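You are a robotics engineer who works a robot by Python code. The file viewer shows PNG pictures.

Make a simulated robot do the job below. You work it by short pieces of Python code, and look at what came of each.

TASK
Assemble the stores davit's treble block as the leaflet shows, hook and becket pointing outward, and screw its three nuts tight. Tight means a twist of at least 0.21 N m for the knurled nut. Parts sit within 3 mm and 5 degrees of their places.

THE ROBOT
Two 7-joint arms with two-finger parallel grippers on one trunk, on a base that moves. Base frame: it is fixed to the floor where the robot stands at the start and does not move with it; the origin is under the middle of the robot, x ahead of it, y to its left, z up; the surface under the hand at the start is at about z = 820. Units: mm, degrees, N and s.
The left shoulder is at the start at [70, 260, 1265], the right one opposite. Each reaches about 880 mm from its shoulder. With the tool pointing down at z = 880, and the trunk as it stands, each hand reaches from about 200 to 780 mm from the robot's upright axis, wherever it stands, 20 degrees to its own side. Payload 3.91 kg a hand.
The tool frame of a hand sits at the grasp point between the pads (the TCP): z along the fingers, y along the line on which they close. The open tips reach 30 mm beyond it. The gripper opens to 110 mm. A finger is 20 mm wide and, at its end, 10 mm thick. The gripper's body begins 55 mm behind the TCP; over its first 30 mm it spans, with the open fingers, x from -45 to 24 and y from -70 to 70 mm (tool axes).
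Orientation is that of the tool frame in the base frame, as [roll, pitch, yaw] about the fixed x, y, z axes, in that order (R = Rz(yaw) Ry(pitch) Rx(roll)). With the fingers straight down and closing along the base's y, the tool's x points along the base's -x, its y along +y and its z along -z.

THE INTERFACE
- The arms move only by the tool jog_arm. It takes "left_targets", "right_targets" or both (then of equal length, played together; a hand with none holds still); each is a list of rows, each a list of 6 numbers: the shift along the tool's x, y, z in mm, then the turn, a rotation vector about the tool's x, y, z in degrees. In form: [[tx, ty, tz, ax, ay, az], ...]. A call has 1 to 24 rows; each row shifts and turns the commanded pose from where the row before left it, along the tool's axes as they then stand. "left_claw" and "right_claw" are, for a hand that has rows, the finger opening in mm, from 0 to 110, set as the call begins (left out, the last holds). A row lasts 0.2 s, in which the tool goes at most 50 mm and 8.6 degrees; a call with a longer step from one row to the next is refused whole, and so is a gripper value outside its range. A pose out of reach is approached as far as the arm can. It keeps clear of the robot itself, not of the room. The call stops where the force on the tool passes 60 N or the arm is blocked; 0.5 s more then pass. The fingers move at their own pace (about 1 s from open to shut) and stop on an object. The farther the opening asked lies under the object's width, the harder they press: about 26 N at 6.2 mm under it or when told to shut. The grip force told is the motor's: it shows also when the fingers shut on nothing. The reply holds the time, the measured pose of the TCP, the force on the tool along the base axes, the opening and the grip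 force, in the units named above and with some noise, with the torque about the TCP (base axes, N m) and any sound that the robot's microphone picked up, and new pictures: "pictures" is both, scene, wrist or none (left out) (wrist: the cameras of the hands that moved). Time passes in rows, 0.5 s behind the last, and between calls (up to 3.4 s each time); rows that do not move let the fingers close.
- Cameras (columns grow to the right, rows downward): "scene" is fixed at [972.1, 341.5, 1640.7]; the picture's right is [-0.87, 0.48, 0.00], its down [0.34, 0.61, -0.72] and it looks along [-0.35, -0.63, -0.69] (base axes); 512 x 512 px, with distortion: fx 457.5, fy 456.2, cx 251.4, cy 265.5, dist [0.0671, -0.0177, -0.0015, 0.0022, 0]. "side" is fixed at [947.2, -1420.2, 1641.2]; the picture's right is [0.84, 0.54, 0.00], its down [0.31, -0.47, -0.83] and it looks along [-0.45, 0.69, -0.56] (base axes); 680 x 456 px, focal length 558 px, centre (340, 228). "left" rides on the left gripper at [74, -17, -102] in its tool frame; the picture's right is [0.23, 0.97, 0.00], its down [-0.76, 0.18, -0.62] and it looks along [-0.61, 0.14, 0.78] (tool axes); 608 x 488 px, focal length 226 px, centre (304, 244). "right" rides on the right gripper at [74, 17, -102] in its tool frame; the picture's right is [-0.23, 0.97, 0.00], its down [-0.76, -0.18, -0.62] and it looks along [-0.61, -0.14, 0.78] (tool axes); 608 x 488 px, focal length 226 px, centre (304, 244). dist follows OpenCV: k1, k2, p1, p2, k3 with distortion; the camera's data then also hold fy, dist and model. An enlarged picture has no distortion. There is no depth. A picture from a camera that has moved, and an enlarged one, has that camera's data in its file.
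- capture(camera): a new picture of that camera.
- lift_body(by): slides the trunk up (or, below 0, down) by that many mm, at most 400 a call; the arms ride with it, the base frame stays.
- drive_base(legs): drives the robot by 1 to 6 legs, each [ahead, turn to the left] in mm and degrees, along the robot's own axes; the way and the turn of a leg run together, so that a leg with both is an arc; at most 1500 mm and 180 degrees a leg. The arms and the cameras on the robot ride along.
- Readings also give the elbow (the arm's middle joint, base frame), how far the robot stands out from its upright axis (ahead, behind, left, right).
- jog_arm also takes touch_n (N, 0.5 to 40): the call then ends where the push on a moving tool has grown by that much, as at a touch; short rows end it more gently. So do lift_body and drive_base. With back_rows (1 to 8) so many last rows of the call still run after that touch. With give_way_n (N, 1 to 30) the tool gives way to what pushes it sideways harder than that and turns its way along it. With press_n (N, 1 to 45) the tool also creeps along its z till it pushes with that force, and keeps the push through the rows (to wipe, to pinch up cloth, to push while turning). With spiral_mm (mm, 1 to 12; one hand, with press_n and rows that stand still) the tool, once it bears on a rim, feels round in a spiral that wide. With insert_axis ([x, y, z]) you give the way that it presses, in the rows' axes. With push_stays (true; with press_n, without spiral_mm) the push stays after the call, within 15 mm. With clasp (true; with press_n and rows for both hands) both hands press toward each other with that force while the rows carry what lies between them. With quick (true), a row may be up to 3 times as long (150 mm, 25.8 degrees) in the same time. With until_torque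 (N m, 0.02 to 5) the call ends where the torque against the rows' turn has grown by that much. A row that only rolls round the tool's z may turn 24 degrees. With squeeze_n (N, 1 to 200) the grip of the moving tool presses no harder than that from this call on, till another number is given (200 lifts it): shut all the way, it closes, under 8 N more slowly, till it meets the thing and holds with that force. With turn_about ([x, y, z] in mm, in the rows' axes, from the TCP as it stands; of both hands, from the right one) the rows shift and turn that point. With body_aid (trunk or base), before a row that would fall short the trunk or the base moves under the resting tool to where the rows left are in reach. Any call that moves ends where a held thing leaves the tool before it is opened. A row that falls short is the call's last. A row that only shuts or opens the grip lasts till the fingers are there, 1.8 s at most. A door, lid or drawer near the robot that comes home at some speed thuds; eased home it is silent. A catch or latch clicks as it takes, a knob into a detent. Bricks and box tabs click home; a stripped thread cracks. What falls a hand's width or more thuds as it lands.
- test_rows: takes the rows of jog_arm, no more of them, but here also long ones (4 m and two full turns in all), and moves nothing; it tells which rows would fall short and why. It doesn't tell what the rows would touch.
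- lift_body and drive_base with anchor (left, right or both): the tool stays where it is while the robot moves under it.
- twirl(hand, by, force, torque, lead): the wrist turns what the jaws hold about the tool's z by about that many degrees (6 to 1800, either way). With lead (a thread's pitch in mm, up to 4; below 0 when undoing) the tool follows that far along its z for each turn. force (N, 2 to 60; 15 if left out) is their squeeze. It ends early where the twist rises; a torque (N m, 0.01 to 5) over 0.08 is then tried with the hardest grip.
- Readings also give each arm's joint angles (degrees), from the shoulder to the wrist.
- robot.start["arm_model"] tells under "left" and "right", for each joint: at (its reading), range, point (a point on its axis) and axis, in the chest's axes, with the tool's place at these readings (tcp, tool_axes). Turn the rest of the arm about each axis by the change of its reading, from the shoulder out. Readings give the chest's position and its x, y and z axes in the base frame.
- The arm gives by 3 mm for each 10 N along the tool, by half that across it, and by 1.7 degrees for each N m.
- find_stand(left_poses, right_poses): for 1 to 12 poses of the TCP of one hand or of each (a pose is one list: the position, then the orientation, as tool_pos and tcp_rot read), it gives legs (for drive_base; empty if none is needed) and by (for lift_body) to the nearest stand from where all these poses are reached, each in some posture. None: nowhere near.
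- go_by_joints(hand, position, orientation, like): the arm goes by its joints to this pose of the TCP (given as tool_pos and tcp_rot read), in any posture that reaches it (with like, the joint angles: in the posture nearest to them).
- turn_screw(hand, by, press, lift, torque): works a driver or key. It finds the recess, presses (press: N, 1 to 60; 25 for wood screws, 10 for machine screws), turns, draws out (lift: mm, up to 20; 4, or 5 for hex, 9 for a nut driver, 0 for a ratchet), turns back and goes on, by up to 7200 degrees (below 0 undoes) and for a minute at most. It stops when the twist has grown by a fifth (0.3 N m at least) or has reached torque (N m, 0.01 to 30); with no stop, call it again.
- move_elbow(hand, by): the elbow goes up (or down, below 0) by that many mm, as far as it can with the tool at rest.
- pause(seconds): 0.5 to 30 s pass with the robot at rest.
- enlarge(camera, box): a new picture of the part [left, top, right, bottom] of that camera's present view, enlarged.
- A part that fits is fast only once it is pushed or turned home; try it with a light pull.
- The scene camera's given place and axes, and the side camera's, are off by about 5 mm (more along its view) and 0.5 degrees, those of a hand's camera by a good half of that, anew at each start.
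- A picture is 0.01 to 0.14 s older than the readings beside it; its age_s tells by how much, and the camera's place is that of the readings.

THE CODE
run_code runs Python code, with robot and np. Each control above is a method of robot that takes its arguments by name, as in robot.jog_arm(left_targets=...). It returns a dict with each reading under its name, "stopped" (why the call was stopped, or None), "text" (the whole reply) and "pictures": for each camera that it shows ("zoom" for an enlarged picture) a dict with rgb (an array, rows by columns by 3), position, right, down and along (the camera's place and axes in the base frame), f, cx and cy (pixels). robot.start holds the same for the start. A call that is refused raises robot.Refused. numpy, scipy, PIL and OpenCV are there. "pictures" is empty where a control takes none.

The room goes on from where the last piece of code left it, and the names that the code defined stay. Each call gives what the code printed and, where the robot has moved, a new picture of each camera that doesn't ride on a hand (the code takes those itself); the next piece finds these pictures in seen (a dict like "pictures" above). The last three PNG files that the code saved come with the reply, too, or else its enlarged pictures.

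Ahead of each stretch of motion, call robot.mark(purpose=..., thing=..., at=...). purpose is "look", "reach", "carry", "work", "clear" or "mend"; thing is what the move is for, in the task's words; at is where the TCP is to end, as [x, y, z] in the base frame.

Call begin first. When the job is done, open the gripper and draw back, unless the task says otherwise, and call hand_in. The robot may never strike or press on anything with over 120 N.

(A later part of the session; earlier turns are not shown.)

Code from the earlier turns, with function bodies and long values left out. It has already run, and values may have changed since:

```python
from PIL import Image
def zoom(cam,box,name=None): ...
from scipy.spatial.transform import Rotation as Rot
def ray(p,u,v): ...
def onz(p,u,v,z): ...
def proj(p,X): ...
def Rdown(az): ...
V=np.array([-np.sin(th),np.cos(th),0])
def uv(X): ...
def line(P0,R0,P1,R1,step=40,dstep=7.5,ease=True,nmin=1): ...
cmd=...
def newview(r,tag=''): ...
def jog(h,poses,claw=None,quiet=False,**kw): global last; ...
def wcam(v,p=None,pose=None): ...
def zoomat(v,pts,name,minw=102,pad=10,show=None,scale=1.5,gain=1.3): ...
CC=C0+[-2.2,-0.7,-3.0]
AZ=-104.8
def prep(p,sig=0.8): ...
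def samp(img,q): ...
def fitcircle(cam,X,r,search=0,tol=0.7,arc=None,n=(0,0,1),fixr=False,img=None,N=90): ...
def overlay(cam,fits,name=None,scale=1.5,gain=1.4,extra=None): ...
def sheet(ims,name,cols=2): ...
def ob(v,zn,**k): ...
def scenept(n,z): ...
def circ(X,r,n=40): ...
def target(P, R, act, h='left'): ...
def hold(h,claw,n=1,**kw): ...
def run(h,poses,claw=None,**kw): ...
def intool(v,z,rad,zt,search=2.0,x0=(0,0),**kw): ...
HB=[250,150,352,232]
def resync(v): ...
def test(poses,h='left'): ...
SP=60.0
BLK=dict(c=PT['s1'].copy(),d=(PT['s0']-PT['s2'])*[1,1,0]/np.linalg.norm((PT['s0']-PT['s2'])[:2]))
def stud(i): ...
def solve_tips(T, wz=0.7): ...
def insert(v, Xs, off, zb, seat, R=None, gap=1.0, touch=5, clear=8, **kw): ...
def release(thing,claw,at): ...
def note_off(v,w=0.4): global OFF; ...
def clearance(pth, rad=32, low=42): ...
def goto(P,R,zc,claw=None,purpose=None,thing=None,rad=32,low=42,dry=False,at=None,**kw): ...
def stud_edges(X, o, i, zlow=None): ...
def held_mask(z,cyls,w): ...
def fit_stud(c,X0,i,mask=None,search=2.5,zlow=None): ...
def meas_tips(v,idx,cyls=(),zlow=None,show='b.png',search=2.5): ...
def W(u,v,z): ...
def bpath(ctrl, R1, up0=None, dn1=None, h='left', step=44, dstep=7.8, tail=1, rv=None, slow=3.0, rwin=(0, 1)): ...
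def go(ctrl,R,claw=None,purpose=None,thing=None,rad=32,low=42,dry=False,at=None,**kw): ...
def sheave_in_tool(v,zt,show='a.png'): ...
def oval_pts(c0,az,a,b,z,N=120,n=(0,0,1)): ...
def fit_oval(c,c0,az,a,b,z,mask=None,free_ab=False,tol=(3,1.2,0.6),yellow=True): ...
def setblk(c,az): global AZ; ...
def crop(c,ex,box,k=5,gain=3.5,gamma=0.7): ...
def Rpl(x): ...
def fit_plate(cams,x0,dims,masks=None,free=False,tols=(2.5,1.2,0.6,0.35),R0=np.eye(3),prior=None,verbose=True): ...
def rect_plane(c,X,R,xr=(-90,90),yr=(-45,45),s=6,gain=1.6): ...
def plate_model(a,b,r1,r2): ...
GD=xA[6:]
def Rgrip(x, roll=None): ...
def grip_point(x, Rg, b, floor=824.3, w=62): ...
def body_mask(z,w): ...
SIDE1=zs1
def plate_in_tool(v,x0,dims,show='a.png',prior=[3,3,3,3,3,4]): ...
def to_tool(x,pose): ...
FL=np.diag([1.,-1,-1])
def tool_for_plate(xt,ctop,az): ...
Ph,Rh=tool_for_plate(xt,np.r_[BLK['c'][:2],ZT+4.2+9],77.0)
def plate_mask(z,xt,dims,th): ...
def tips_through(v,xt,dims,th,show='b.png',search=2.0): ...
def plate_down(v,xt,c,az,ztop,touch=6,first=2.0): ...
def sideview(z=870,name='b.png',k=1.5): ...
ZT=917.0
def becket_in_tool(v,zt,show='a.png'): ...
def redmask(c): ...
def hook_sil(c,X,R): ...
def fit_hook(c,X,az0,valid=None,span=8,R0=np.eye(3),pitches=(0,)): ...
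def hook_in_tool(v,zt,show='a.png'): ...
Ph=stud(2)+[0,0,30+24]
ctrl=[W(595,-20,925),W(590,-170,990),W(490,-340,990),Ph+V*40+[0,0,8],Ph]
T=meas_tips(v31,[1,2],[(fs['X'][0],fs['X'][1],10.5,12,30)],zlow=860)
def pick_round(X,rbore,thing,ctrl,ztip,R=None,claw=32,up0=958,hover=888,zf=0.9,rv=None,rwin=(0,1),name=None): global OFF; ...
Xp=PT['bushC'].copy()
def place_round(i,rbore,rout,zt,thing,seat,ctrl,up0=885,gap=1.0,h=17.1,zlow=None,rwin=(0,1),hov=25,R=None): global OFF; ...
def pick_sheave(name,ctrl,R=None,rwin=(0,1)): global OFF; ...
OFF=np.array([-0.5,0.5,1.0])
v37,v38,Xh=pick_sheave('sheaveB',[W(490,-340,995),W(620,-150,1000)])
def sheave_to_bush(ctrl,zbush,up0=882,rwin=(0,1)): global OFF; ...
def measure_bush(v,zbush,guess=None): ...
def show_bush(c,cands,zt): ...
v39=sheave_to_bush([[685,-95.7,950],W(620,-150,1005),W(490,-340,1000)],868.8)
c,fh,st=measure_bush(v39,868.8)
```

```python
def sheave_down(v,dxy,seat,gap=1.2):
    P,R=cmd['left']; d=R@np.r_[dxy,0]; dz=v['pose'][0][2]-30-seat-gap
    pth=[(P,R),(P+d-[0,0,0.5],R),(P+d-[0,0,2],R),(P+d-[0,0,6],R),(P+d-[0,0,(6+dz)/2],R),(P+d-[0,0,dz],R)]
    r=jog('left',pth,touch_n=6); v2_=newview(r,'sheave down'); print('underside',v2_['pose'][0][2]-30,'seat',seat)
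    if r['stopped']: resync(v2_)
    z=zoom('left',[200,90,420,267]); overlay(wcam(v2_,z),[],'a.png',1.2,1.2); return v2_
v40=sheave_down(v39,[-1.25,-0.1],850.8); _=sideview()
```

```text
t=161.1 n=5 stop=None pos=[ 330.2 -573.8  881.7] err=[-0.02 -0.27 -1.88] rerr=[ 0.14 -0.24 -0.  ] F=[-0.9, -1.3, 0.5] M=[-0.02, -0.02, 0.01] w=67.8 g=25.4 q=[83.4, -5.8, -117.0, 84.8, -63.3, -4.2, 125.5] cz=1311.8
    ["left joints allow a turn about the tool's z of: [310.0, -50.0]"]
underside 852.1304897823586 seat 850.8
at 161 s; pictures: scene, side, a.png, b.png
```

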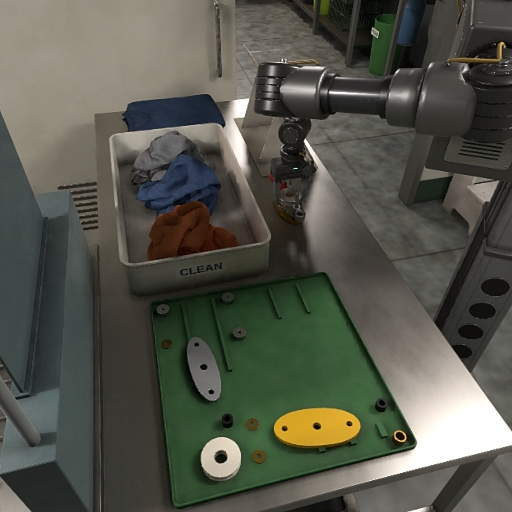

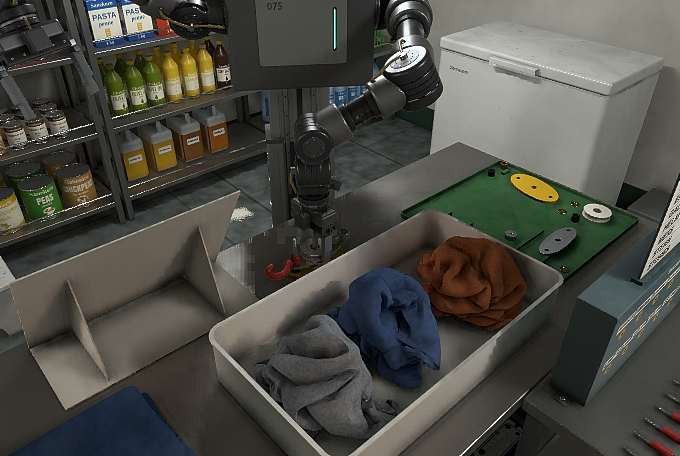

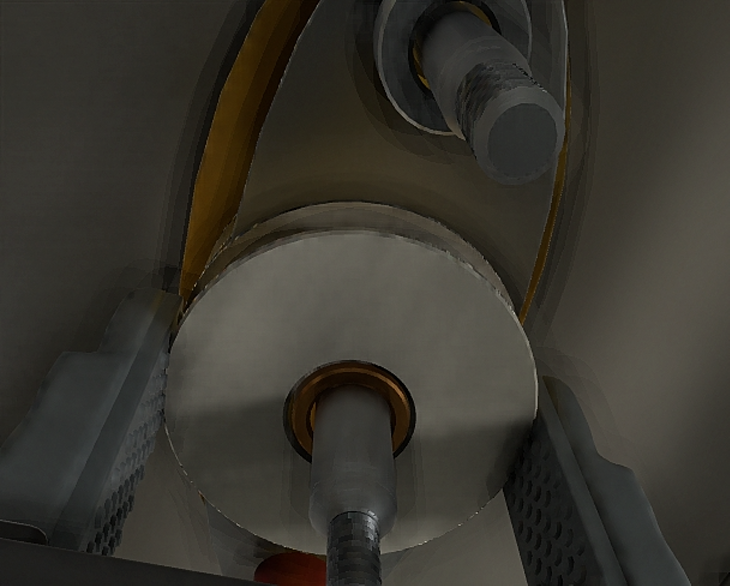

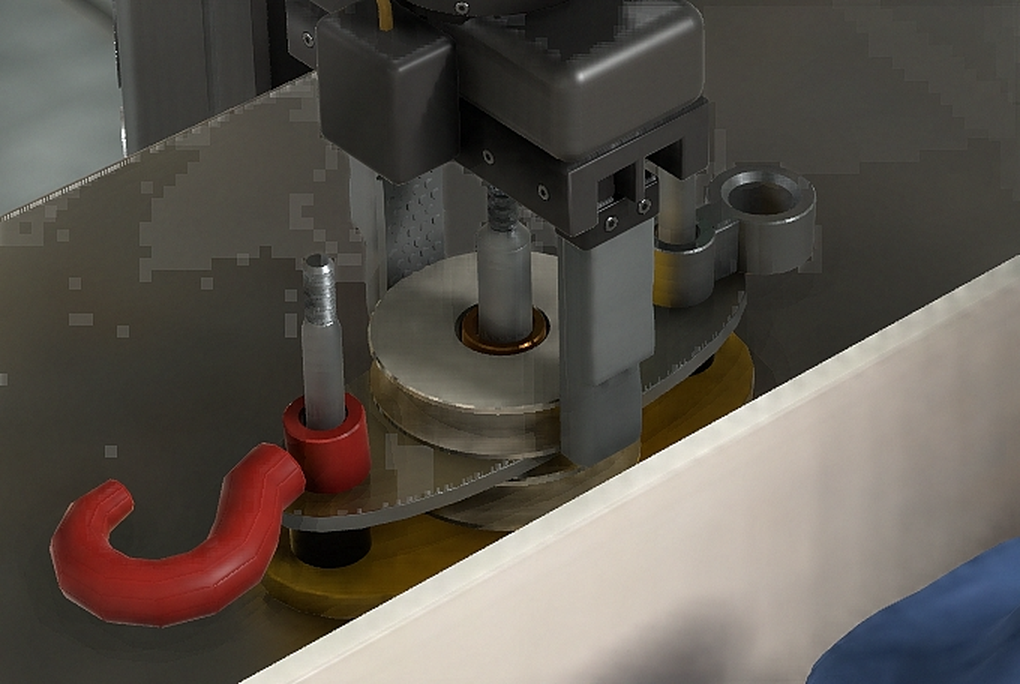

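```python
def pick_plate(x0,dims,th,roll,ctrl,thing,w,claw0,floor=824.0,R_of=None):
    Rg=Rgrip(x0,roll); G=grip_point(x0,Rg,dims[1],floor=floor,w=w); hv=G-Rg[:,2]*28
    r=go(ctrl+[hv-Rg[:,2]*55,hv],Rg,up0=958,low=33,rad=50,claw=claw0,purpose='reach',thing=thing,at=G)
    v=newview(r,'hover '+thing); print('offset',v['pose'][0]-cmd['left'][0])
    z=zoom('left',[185,30,435,231]); z2_=zoom('left',[230,150,390,278]); v['z']['plate']=z; v['z']['plate2']=z2_
    cs=[wcam(v,z),wcam(v,z2_)]
    x,ff,_=fit_plate(cs,x0[:6],dims,[body_mask(z,v['w']),body_mask(z2_,v['w'])],tols=(3,1.5,0.7,0.35),prior=[3,3,1.0,2,0.5,0.7])
    sheet([overlay(c,[f],None,1,1.3) for c,f in zip(cs,ff)],'c.png')
    assert np.abs(x[:6]-x0[:6]).max()<3
    Rg=Rgrip(x,roll); G=grip_point(x,Rg,dims[1],floor=floor+(x[2]-x0[2])*0.7,w=w)
    Pe,Re=target(G+Rg[:,2]*1.5,Rg,v['pose']); Pm_=Pe-Rg[:,2]*18
    r=jog('left',line(*cmd['left'],Pm_,Re,step=6,ease=False)+line(Pm_,Re,Pe,Re,step=9,ease=False)[1:],claw=w,touch_n=3)
    v2_=newview(r,'at '+thing); print(v2_['pose'][0],G)
    if r['stopped']:
        P,R=cmd['left']; a=R[:,2]; cmd['left']=(P+a*((v2_['pose'][0]-P)@a),R)
    xt=plate_in_tool(v2_,to_tool(x,v2_['pose']),dims); return v,v2_,xt,r
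xB=np.array([790.9,-179.4,833.7,79.48,1.05,-10.8])
OFF=np.array([-0.8,0.5,-0.5])
release('sheave',79,[331,-573,960])
v41,v42,xt,r=pick_plate(xB,GD,4.2,-7.5,[W(500,-360,1000),W(700,-160,1005)],'grey plate',63,None,floor=823.7)
_=sideview()
```

```text
rows 21 clear(basket,studs,tray) (23, 14, 22) every row is in reach
t=166.4 n=21 stop=None pos=[ 783.6 -174.6  887.7] err=[-1.52  3.09  0.41] rerr=[0.28 0.15 0.02] F=[0.2, 0.2, 0.4] M=[-0.01, -0.03, 0.02] w=78.8 g=0.0 q=[90.1, 68.6, -124.2, 86.4, -51.3, -3.6, 56.6] cz=1298.1
    ["left joints allow a turn about the tool's z of: [230.0, -120.0]"]
offset [-2.16  2.08  0.86]
plate [ 790.63 -179.33  833.85   79.49    0.92  -10.86] dims  inl [164, 154] of [165, 157]
t=168.6 n=5 stop=stopped in row 5 (left hand): the force on the tool changed by as much as was asked; the commanded pose now lies on the row's line, as far along as the tool got pos=[ 787.1 -178.   859.3] err=[-2.8   2.48  2.52] rerr=[ 0.27 -0.01  0.15] F=[0.7, 1.1, 0.5] M=[0.01, 0.04, 0.03] w=62.8 g=0.2 q=[81.9, 66.8, -119.3, 81.9, -48.0, -4.1, 54.7] cz=1300.9
    ["left joints allow a turn about the tool's z of: [230.0, -120.0]", "stopped in row 5 (left hand): the force on the tool changed by as much as was asked; the commanded pose now lies on the row's line, as far along as the tool got"]
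[ 787.34 -178.32  860.08] [ 787.55 -178.35  859.12]
plate [-0.02  0.15 26.39 -0.08 -0.02 -3.31] dims  inl [142, 90] of [144, 92]
at 169 s; pictures: scene, side, c.png, a.png, b.png
```

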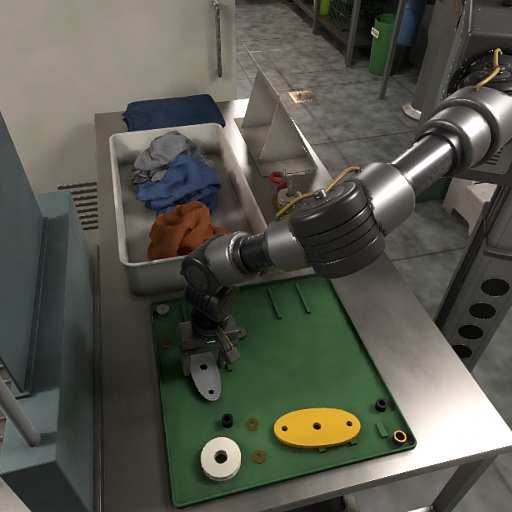

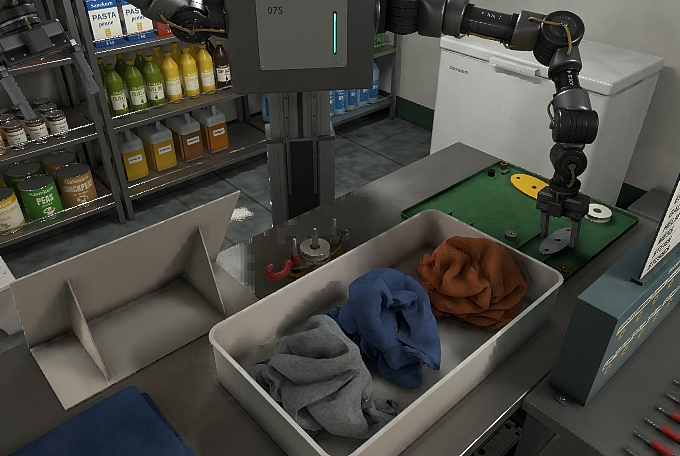

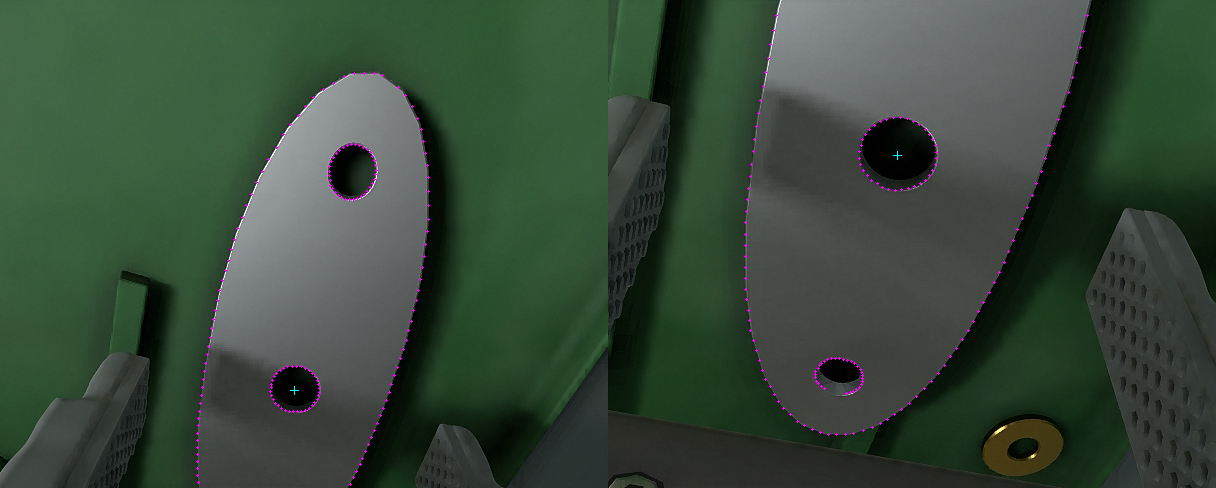

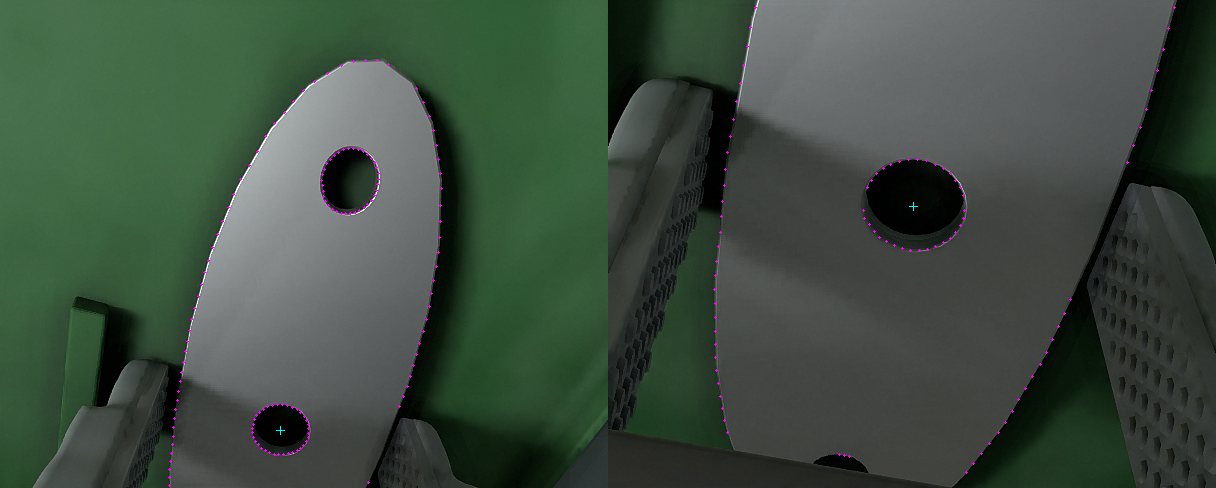

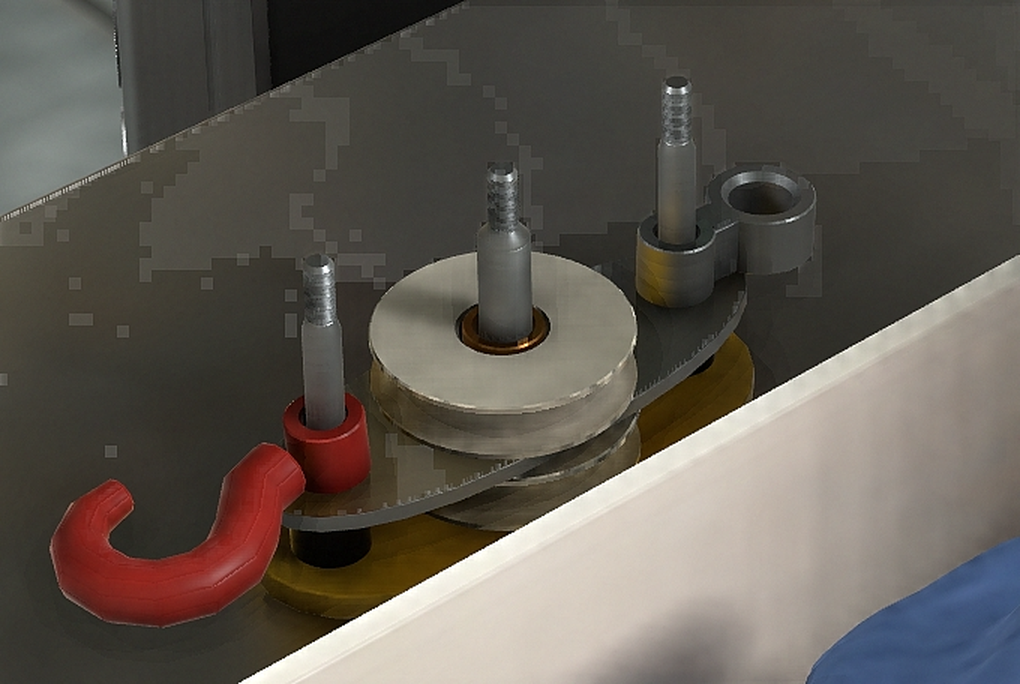

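```python
P,R=cmd['left']; P2=P+R[:,2]*1.3
r=jog('left',[(P,R),(P2,R),(P2,R),(P2,R),(P2,R)],claw=0)
v43=newview(r,'grip plateB'); xt=plate_in_tool(v43,xt,GD)
assert 56<r['left_gripper_width']<59 and xt[2]+28.9*abs(np.sin(np.radians(xt[5])))<28.1
OFF=np.array([-0.8,0.0,-2.0])
Ph,Rh=tool_for_plate(xt,np.r_[BLK['c'][:2],ZT+4.2+7.5],75.7)
ctrl=[W(800,0,975),W(680,-140,1015),W(490,-340,995),Ph+[0,0,22],Ph]
r=go(ctrl,Rh,up0=890,low=33,rad=85,purpose='carry',thing='grey plate',at=[331.3,-572.8,902],rwin=(0.05,0.8))
v44=newview(r,'hover plateB on studs'); note_off(v44); xt=plate_in_tool(v44,xt,GD)
T=tips_through(v44,xt,GD,4.2); cb_,db_=solve_tips(T)
P,R=v44['pose']; print('plate now',P+R@xt[:3],Rot.from_matrix(R@FL@Rpl(xt)).as_euler('ZYX',degrees=True))
```

```text
t=169.6 n=4 stop=None pos=[ 787.2 -178.   859.3] err=[-2.39  2.38  0.14] rerr=[ 0.27 -0.01  0.15] F=[-0.4, 0.7, 1.3] M=[0.04, 0.01, -0.03] w=57.3 g=25.8 q=[81.9, 66.7, -119.2, 81.7, -48.1, -3.9, 54.7] cz=1300.9
    ["left joints allow a turn about the tool's z of: [230.0, -120.0]"]
plate [-0.06 -0.11 26.44 -0.08  0.01 -3.4 ] dims  inl [128, 81] of [130, 81]
Traceback (most recent call last):
  File "code83", line 5, in <module>
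    assert 56<r['left_gripper_width']<59 and xt[2]+28.9*abs(np.sin(np.radians(xt[5])))<28.1
           ^^^^^^^^^^^^^^^^^^^^^^^^^^^^^^^^^^^^^^^^^^^^^^^^^^^^^^^^^^^^^^^^^^^^^^^^^^^^^^^^
AssertionError
at 170 s; pictures: scene, side, a.png
```

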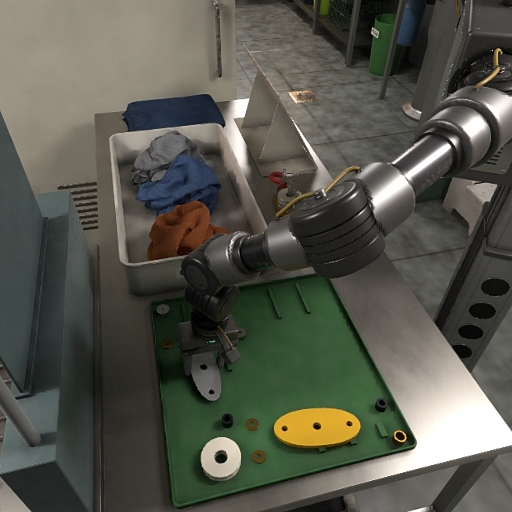

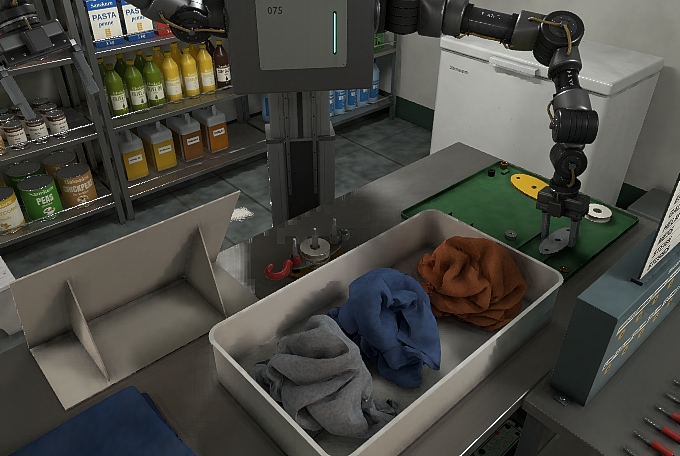

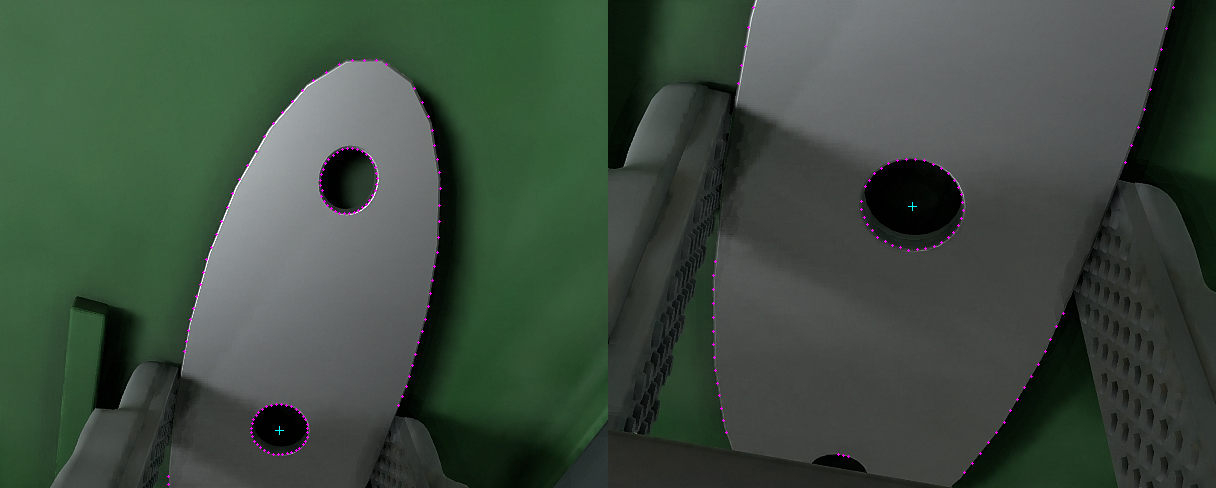

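```python
robot.mark(purpose='carry',thing='grey plate',at=[331.3,-572.8,902])
P,R=cmd['left']; r=jog('left',line(P,R,P+[0,0,25],R,step=10))
v=newview(r,'lift plateB'); xt1=plate_in_tool(v,xt,GD,show='c.png')
assert np.abs(xt1-xt).max()<1.2 and r['left_gripper_width']>56
xt=xt1
OFF=np.array([-0.8,0.0,-2.0])
Ph,Rh=tool_for_plate(xt,np.r_[BLK['c'][:2],ZT+4.2+7.5],75.7)
ctrl=[W(800,0,975),W(680,-140,1015),W(490,-340,995),Ph+[0,0,22],Ph]
r=go(ctrl,Rh,up0=890,low=33,rad=85,purpose='carry',thing='grey plate',at=[331.3,-572.8,902],rwin=(0.05,0.8))
v44=newview(r,'hover plateB on studs'); note_off(v44); xt=plate_in_tool(v44,xt,GD)
T=tips_through(v44,xt,GD,4.2); cb_,db_=solve_tips(T)
P,R=v44['pose']; print('plate now',P+R@xt[:3],Rot.from_matrix(R@FL@Rpl(xt)).as_euler('ZYX',degrees=True))
```

```text
t=170.8 n=4 stop=None pos=[ 787.5 -177.8  882.7] err=[-2.09  2.58 -1.46] rerr=[0.31 0.19 0.15] F=[0.0, -0.5, -2.3] M=[0.02, 0.0, 0.03] w=57.3 g=25.2 q=[85.1, 68.5, -118.1, 84.3, -52.2, -4.4, 54.8] cz=1301.3
    ["left joints allow a turn about the tool's z of: [230.0, -120.0]"]
plate [-0.17 -0.14 26.47 -0.03 -0.04 -3.52] dims  inl [116, 77] of [124, 81]
rows 20 clear(basket,studs,tray) (20, 12, 34) every row is in reach
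t=175.1 n=20 stop=None pos=[ 333.9 -574.9  952.1] err=[ 0.05 -1.85 -5.01] rerr=[0.27 0.12 0.17] F=[-0.1, -0.6, -3.2] M=[-0.03, 0.0, 0.01] w=57.3 g=25.7 q=[90.9, -2.1, -110.5, 91.5, -67.3, 3.4, 128.1] cz=1305.0
    ["left joints allow a turn about the tool's z of: [320.0, -50.0]"]
plate [-0.04 -0.06 26.28  0.08 -0.4  -1.77] dims  inl [125, 62] of [128, 74]
tip 0 [ 345.98 -514.96  917.  ] score 6.24 seen 0.84 d [-0.14 -0.3   0.  ]
tip 1 [ 331.08 -573.26  917.  ] score 6.37 seen 0.47 d [-0.22 -0.46  0.  ]
block here [ 331.11 -573.09  917.29] az 75.66 k 0.998
plate now [ 332.32 -574.19  925.93] [75.96 -0.63  1.96]
at 175 s; pictures: scene, side, c.png, a.png, b.png
```

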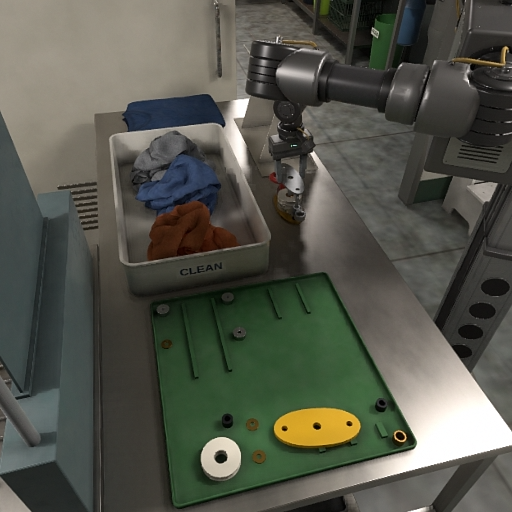

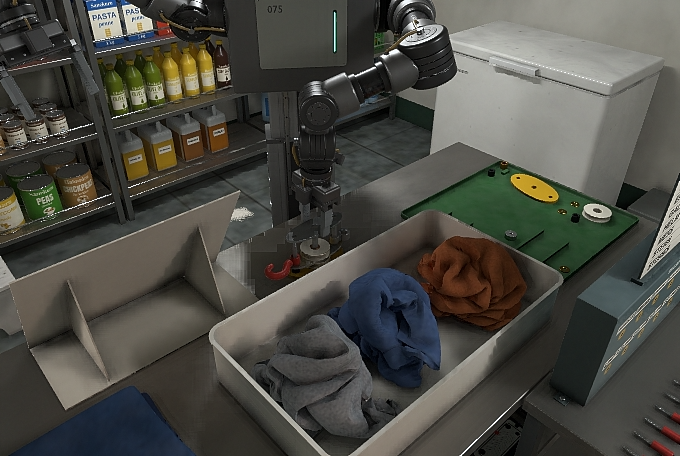

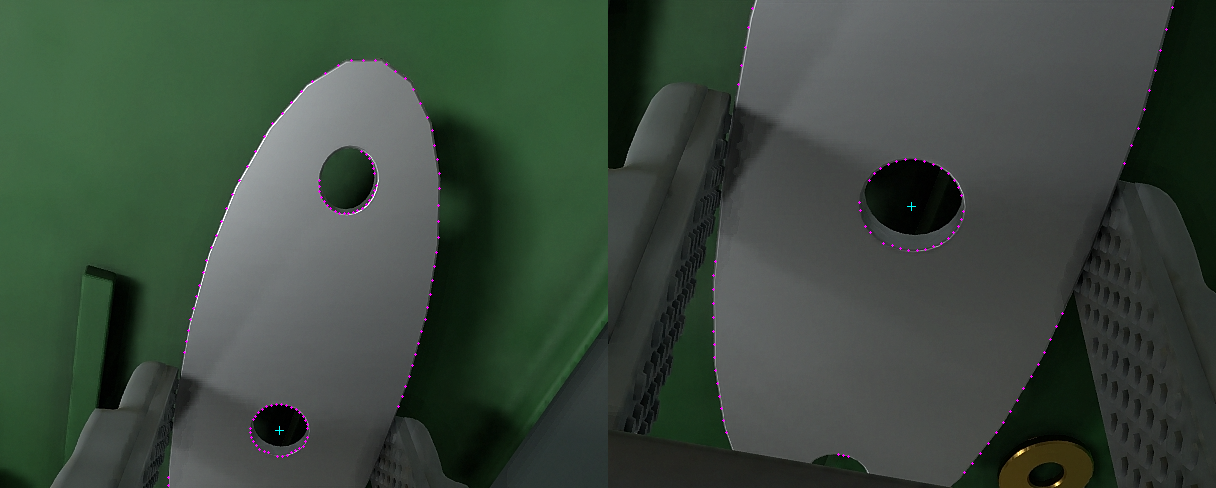

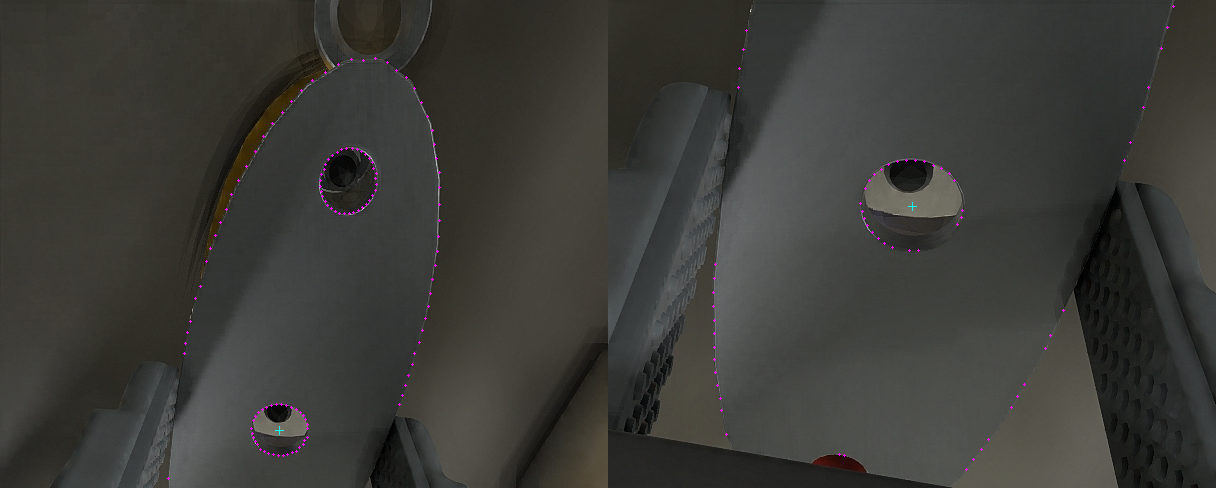

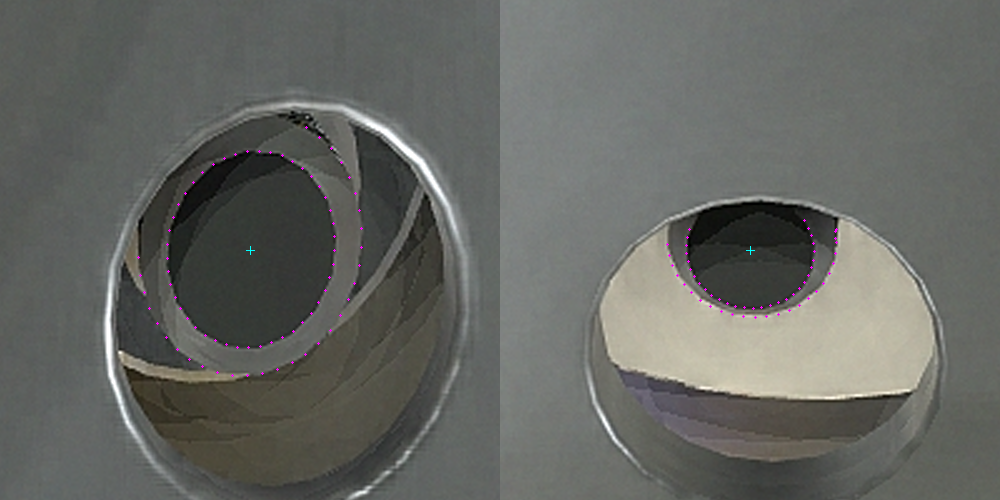

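```python
xt=np.array([-0.08,-0.1,26.37,0.03,-0.18,-3.0])
r=plate_down(v44,xt,cb_,75.66,876.6)
v45=newview(r,'plateB down')
if r['stopped']: resync(v45)
P,R=v45['pose']; print('plate top now',P+R@xt[:3]); z=zoom('left',[190,30,440,231]); overlay(wcam(v45,z),[],'a.png',1.2,1.5); _=sideview()
```

```text
t=178.0 n=9 stop=None pos=[ 333.3 -572.7  902.9] err=[ 0.89 -1.03 -5.28] rerr=[ 0.33 -0.06  0.44] F=[-0.9, -2.7, -2.6] M=[-0.08, 0.08, -0.03] w=57.3 g=25.1 q=[85.7, -3.2, -114.3, 87.8, -64.0, -1.1, 125.6] cz=1308.2
    ["left joints allow a turn about the tool's z of: [310.0, -50.0]"]
plate top now [ 332.61 -572.43  877.45]
at 178 s; pictures: scene, side, a.png, b.png
```

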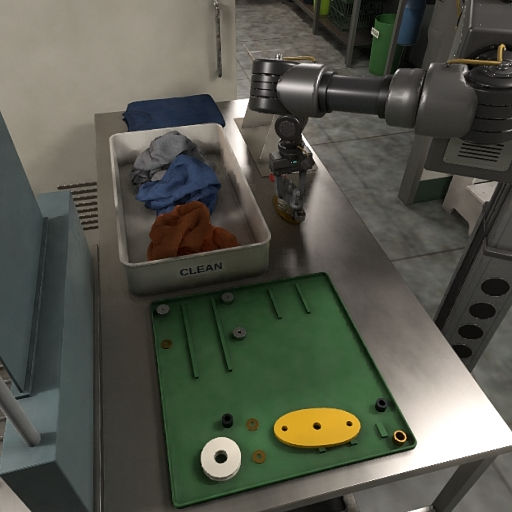

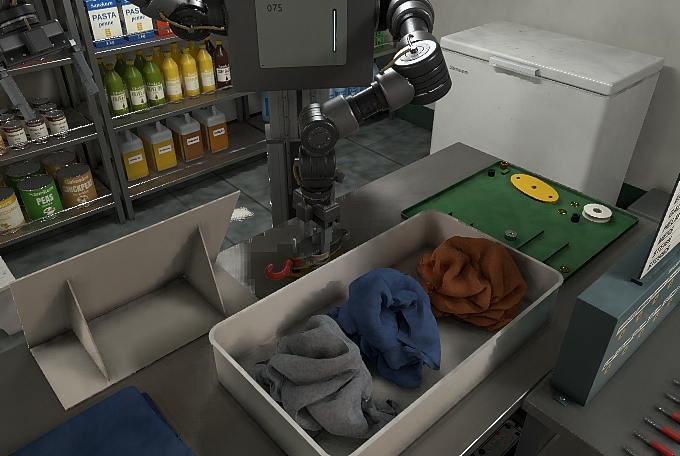

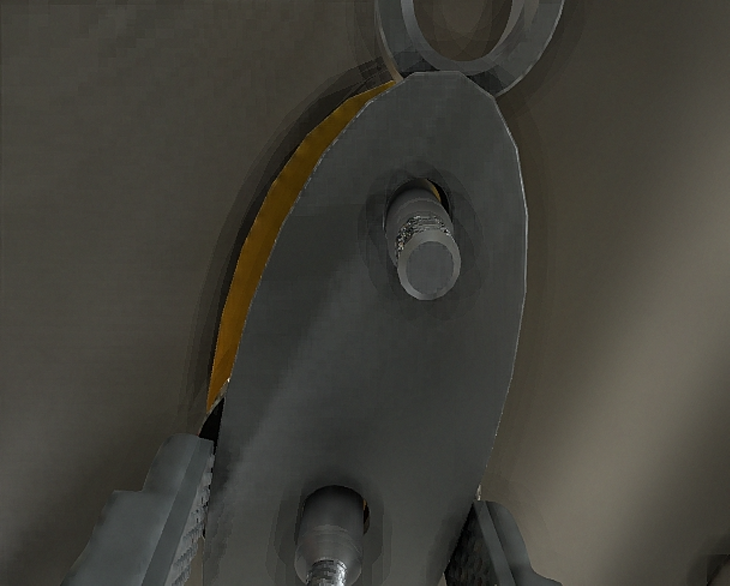

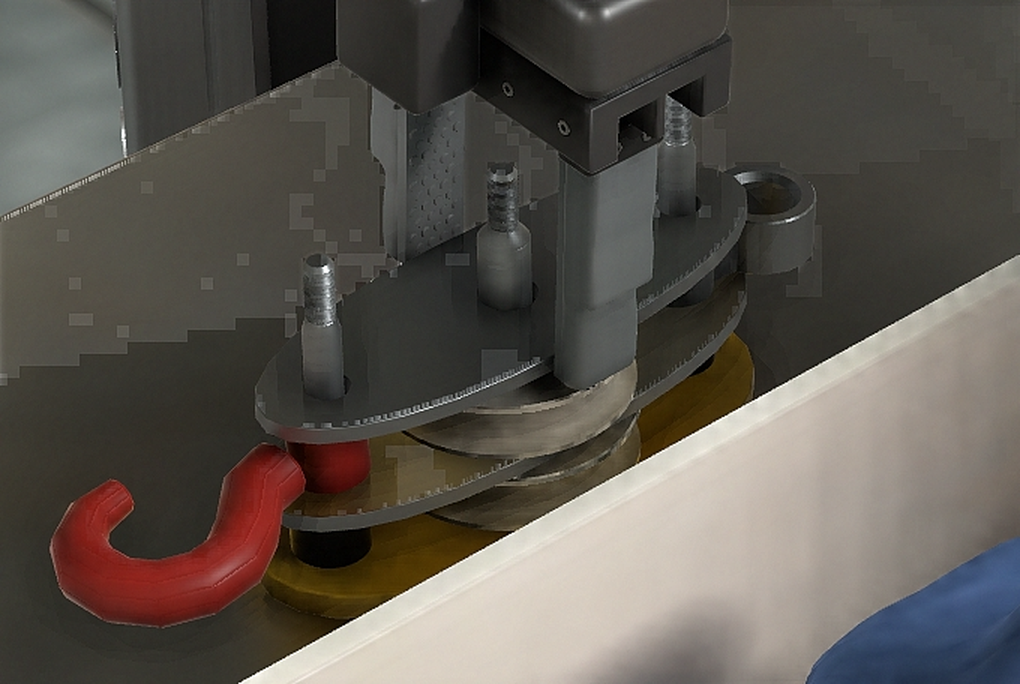

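```python
OFF=np.array([-1.5,1.0,-1.5])
release('grey plate',68,[331,-573,960])
Xp=scenept('spD',841.8); print(Xp,uv(Xp))
v46,v47,zt=pick_round(Xp,5.55,'black spacer',[W(495,-350,1000),W(690,-90,1005),[*Xp[:2],945]],829.5,name='spD')
_=sideview()
```

```text
[801.44 -50.17 841.8 ] [790.28 142.45 841.8 ]
rows 23 clear(basket,studs,tray) (31, 6, 25) every row is in reach
t=183.5 n=23 stop=None pos=[801.7 -48.4 885.8] err=[-1.24  2.77 -3.7 ] rerr=[ 0.44  0.09 -0.1 ] F=[-0.2, -0.2, -0.2] M=[0.01, 0.04, 0.03] w=33.2 g=0.1 q=[87.7, 76.2, -125.1, 73.1, -54.2, 9.4, 34.5] cz=1306.8
    ["left joints allow a turn about the tool's z of: [210.0, -140.0]"]
offset [-1.42  2.28 -2.16]
[801.06 -51.47 840.9 ] 5.563 1.0
t=185.1 n=4 stop=None pos=[800.1 -50.6 860. ] err=[-2.37  3.15 -1.66] rerr=[0.23 0.06 0.08] F=[-0.8, -0.1, -0.2] M=[-0.04, -0.02, 0.0] w=32.5 g=0.1 q=[82.3, 74.2, -124.9, 71.0, -48.5, 10.7, 36.0] cz=1306.8
    ["left joints allow a turn about the tool's z of: [210.0, -140.0]"]
t=185.6 n=1 stop=None pos=[800.2 -50.6 859.8] err=[-2.27  3.15 -1.86] rerr=[0.33 0.03 0.08] F=[0.3, 0.2, -0.4] M=[0.03, -0.01, 0.0] w=19.8 g=25.6 q=[82.3, 74.1, -125.0, 70.9, -48.5, 10.8, 36.0] cz=1306.8
    ["left joints allow a turn about the tool's z of: [210.0, -140.0]"]
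in tool [ 0.2   0.03 19.98] 5.581 0.97 by size [ 0.6  -0.07 19.28]
at 186 s; pictures: scene, side, c.png, a.png, b.png
```

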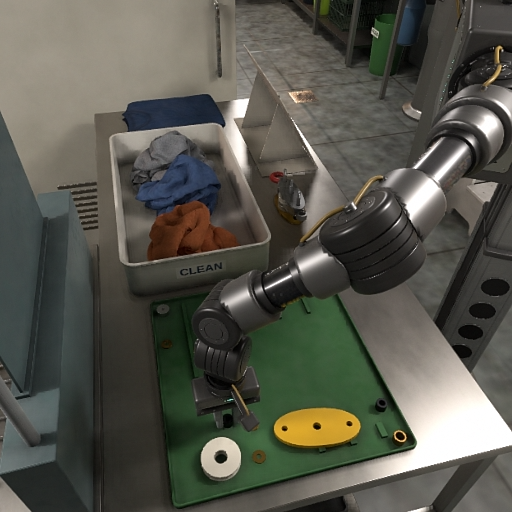

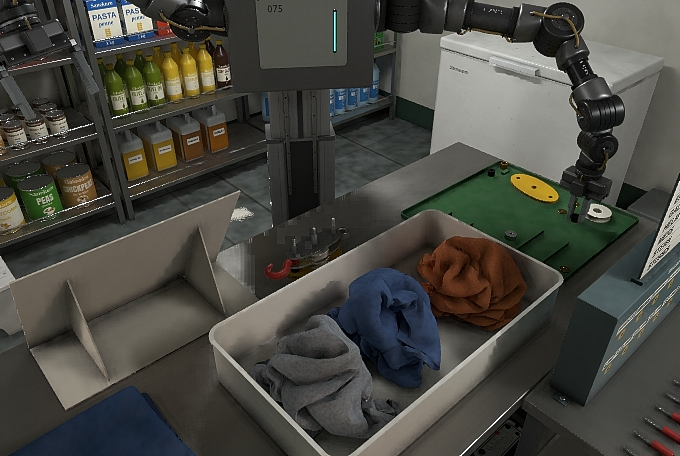

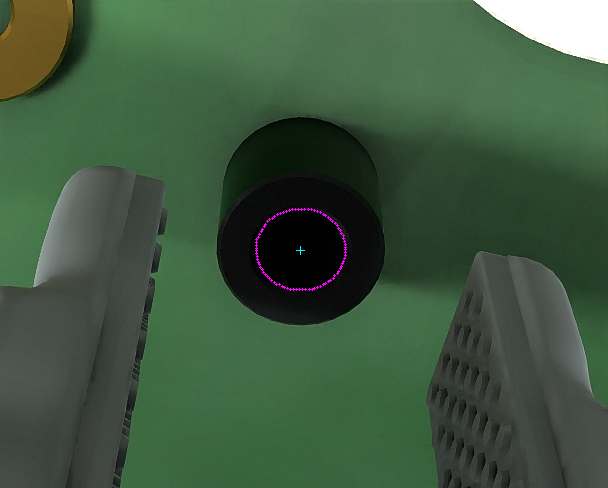

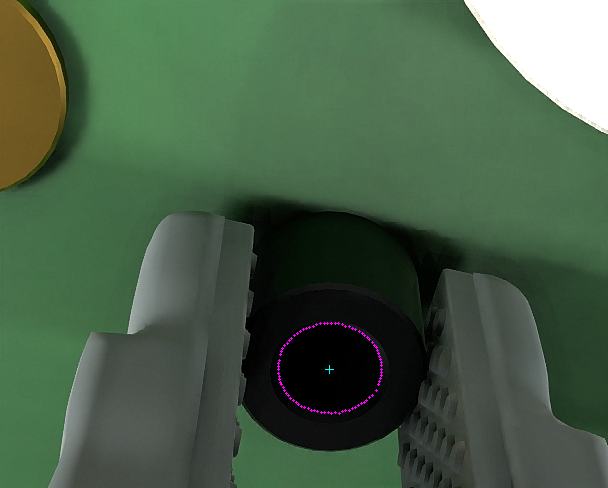

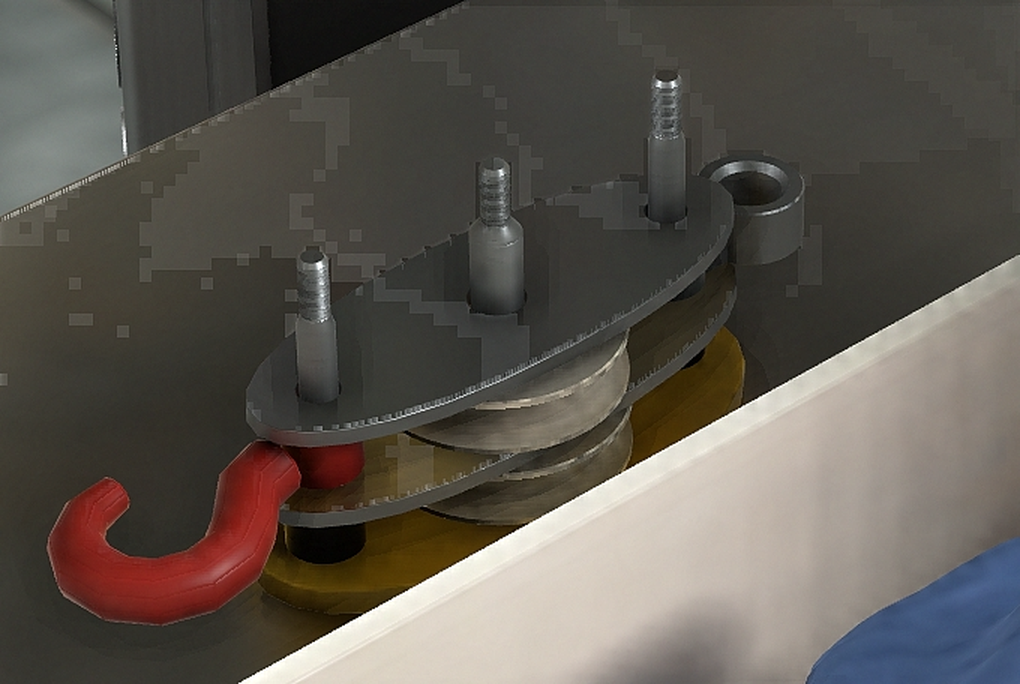

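```python
def side_tips(z,off=np.zeros(3),search=6,idx=(0,1,2),show=None):
    c=dict(z); c['position']=np.array(z['position'])+off; out=[];fs=[]
    for i in idx:
        f=fit_stud(c,stud(i),i,None,search); out.append(f['X']); fs.append(f)
    if show: overlay(c,fs,show,1.5,1.6)
    return np.array(out)
# side camera: turn it so that the tips of the earlier picture land on their known places
keep=(BLK['c'].copy(),BLK['d'].copy()); setblk([331.0,-572.8],75.66)
px=np.array([(449,34),(334,93),(211.5,152)],float); Xk=np.array([stud(i) for i in range(3)])
dk=np.array([ray(SIDE1,*q)[1] for q in px]); want=Xk-np.array(SIDE1['position']); want/=np.linalg.norm(want,axis=1)[:,None]
a_=dk.mean(0);b_=want.mean(0); RS=Rot.from_rotvec(np.cross(a_,b_)/np.linalg.norm(a_)/np.linalg.norm(b_)).as_matrix()
def sidecam(p):
    q=dict(p)
    for k in ('right','down','along'): q[k]=RS@np.array(p[k])
    return q
ref=side_tips(sidecam(SIDE1),search=2); SOFF=ref-Xk; print('ref misfit',SOFF)
zn=sideview(name='b.png'); now=side_tips(sidecam(zn),show='a.png')-SOFF
d=now[0]-now[2]; azn=np.degrees(np.arctan2(d[1],d[0])); print(now,np.linalg.norm(d),'centre',now.mean(0),'az',azn)
setblk(now.mean(0),azn)
az,pt,im=fit_hook(sidecam(zn),np.r_[stud(2)[:2]+SOFF[2][:2],860.0],azn+180,pitches=(0,1.5,3,4.5)); print('hook',az-180-azn,'pitch',pt); Image.fromarray(im).save('c.png')
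```

```text
ref misfit [[ 0.82 -0.82  0.  ]
 [ 0.34 -0.38  0.  ]
 [-0.26  0.3   0.  ]]
[[ 344.74 -517.67  917.  ]
 [ 330.8  -576.    917.  ]
 [ 316.98 -634.25  917.  ]] 119.84091377190022 centre [ 330.84 -575.97  917.  ] az 76.60581223111524
hook -0.75 pitch 0
at 186 s; pictures: b.png, a.png, c.png
```

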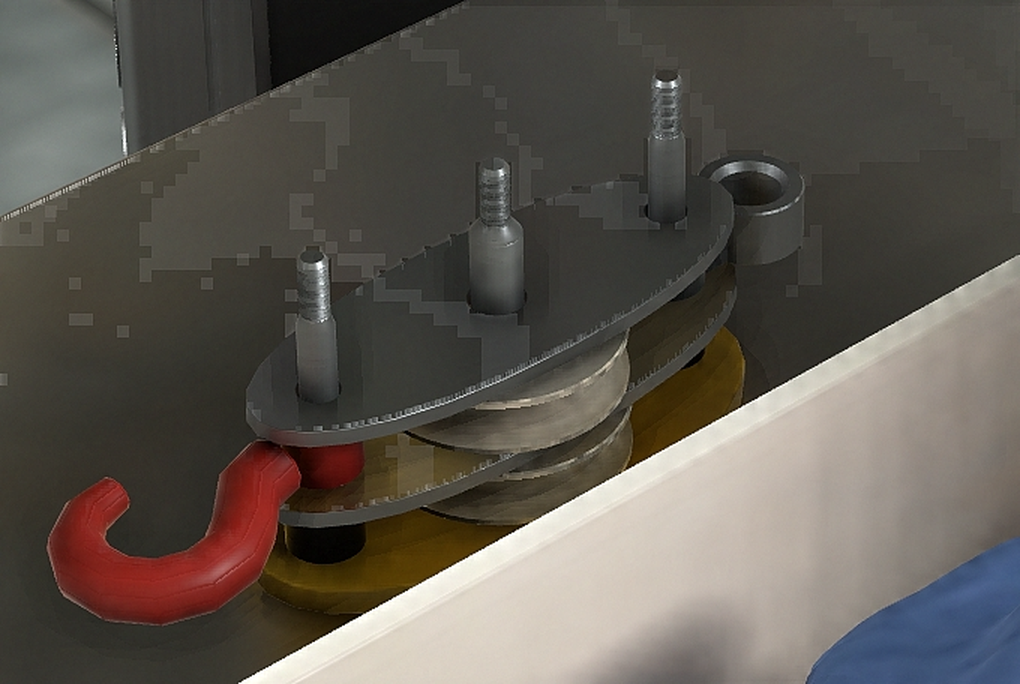

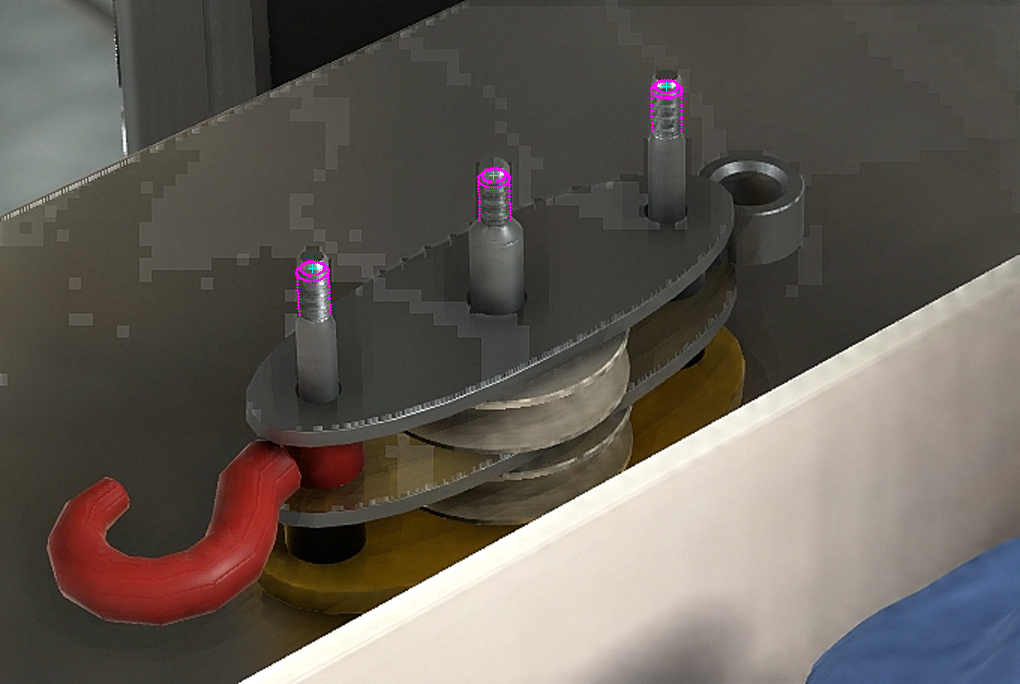

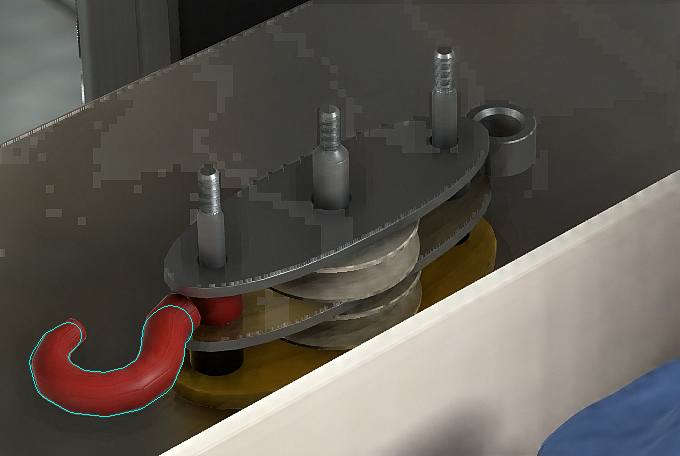

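```python
cz=sidecam(zn); old=np.array([onz(cz,x/1.5,y/1.5,ZT) for x,y in [(677,81),(501,168),(318,259)]]); new=np.array([onz(cz,x/1.5,y/1.5,ZT) for x,y in [(666,75),(494,163),(313,254)]])
setblk([331.2,-572.9],75.68); now=np.array([stud(i) for i in range(3)])+new-old; d=now[0]-now[2]; azn=np.degrees(np.arctan2(d[1],d[0])); print(new-old,now.mean(0),azn)
setblk(now.mean(0),azn)
v48,v49,cb_,db_=place_round(2,5.55,10.5,19.6,'black spacer',873.0,[[*Xp[:2],960],W(690,-90,1012),W(500,-360,1005)])
_=sideview(name='c.png')
```

```text
[[-3.98  0.8   0.  ]
 [-2.79  0.87  0.  ]
 [-2.32  1.03  0.  ]] [ 328.17 -572.    917.  ] 76.42241721025448
rows 24 clear(basket,studs,tray) (31, 25, 29) every row is in reach
t=190.6 n=24 stop=None pos=[ 314.6 -629.2  975.3] err=[-0.19  0.82 -4.4 ] rerr=[ 0.27 -0.17  0.28] F=[-0.1, -0.1, 0.2] M=[-0.01, -0.02, 0.0] w=19.6 g=26.0 q=[94.0, -11.5, -110.7, 78.7, -69.9, 8.0, 126.3] cz=1301.7
    ["left joints allow a turn about the tool's z of: [180.0, -50.0]"]
in tool [ 0.37 -0.03 19.6 ] 5.578 0.91
tip 1 [ 329.29 -572.68  917.  ] score 4.36 seen 1.0 d [ 1.12 -0.68  0.  ]
tip 2 [ 315.01 -628.32  917.  ] score 4.34 seen 0.7 d [0.92 2.   0.  ]
block here [ 329.85 -572.87  911.87] az 75.6 k 1.0311
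Traceback (most recent call last):
  File "code88", line 5, in <module>
    v48,v49,cb_,db_=place_round(2,5.55,10.5,19.6,'black spacer',873.0,[[*Xp[:2],960],W(690,-90,1012),W(500,-360,1005)])
                    ~~~~~~~~~~~^^^^^^^^^^^^^^^^^^^^^^^^^^^^^^^^^^^^^^^^^^^^^^^^^^^^^^^^^^^^^^^^^^^^^^^^^^^^^^^^^^^^^^^^
  File "code78", line 12, in place_round
    Xs=cb+db*SP*(1-i); assert np.linalg.norm((Xs-stud(i))[:2])<2.2 and abs(Xs[2]-ZT)<2
                              ^^^^^^^^^^^^^^^^^^^^^^^^^^^^^^^^^^^^^^^^^^^^^^^^^^^^^^^^
AssertionError
at 191 s; pictures: scene, side, b.png
```

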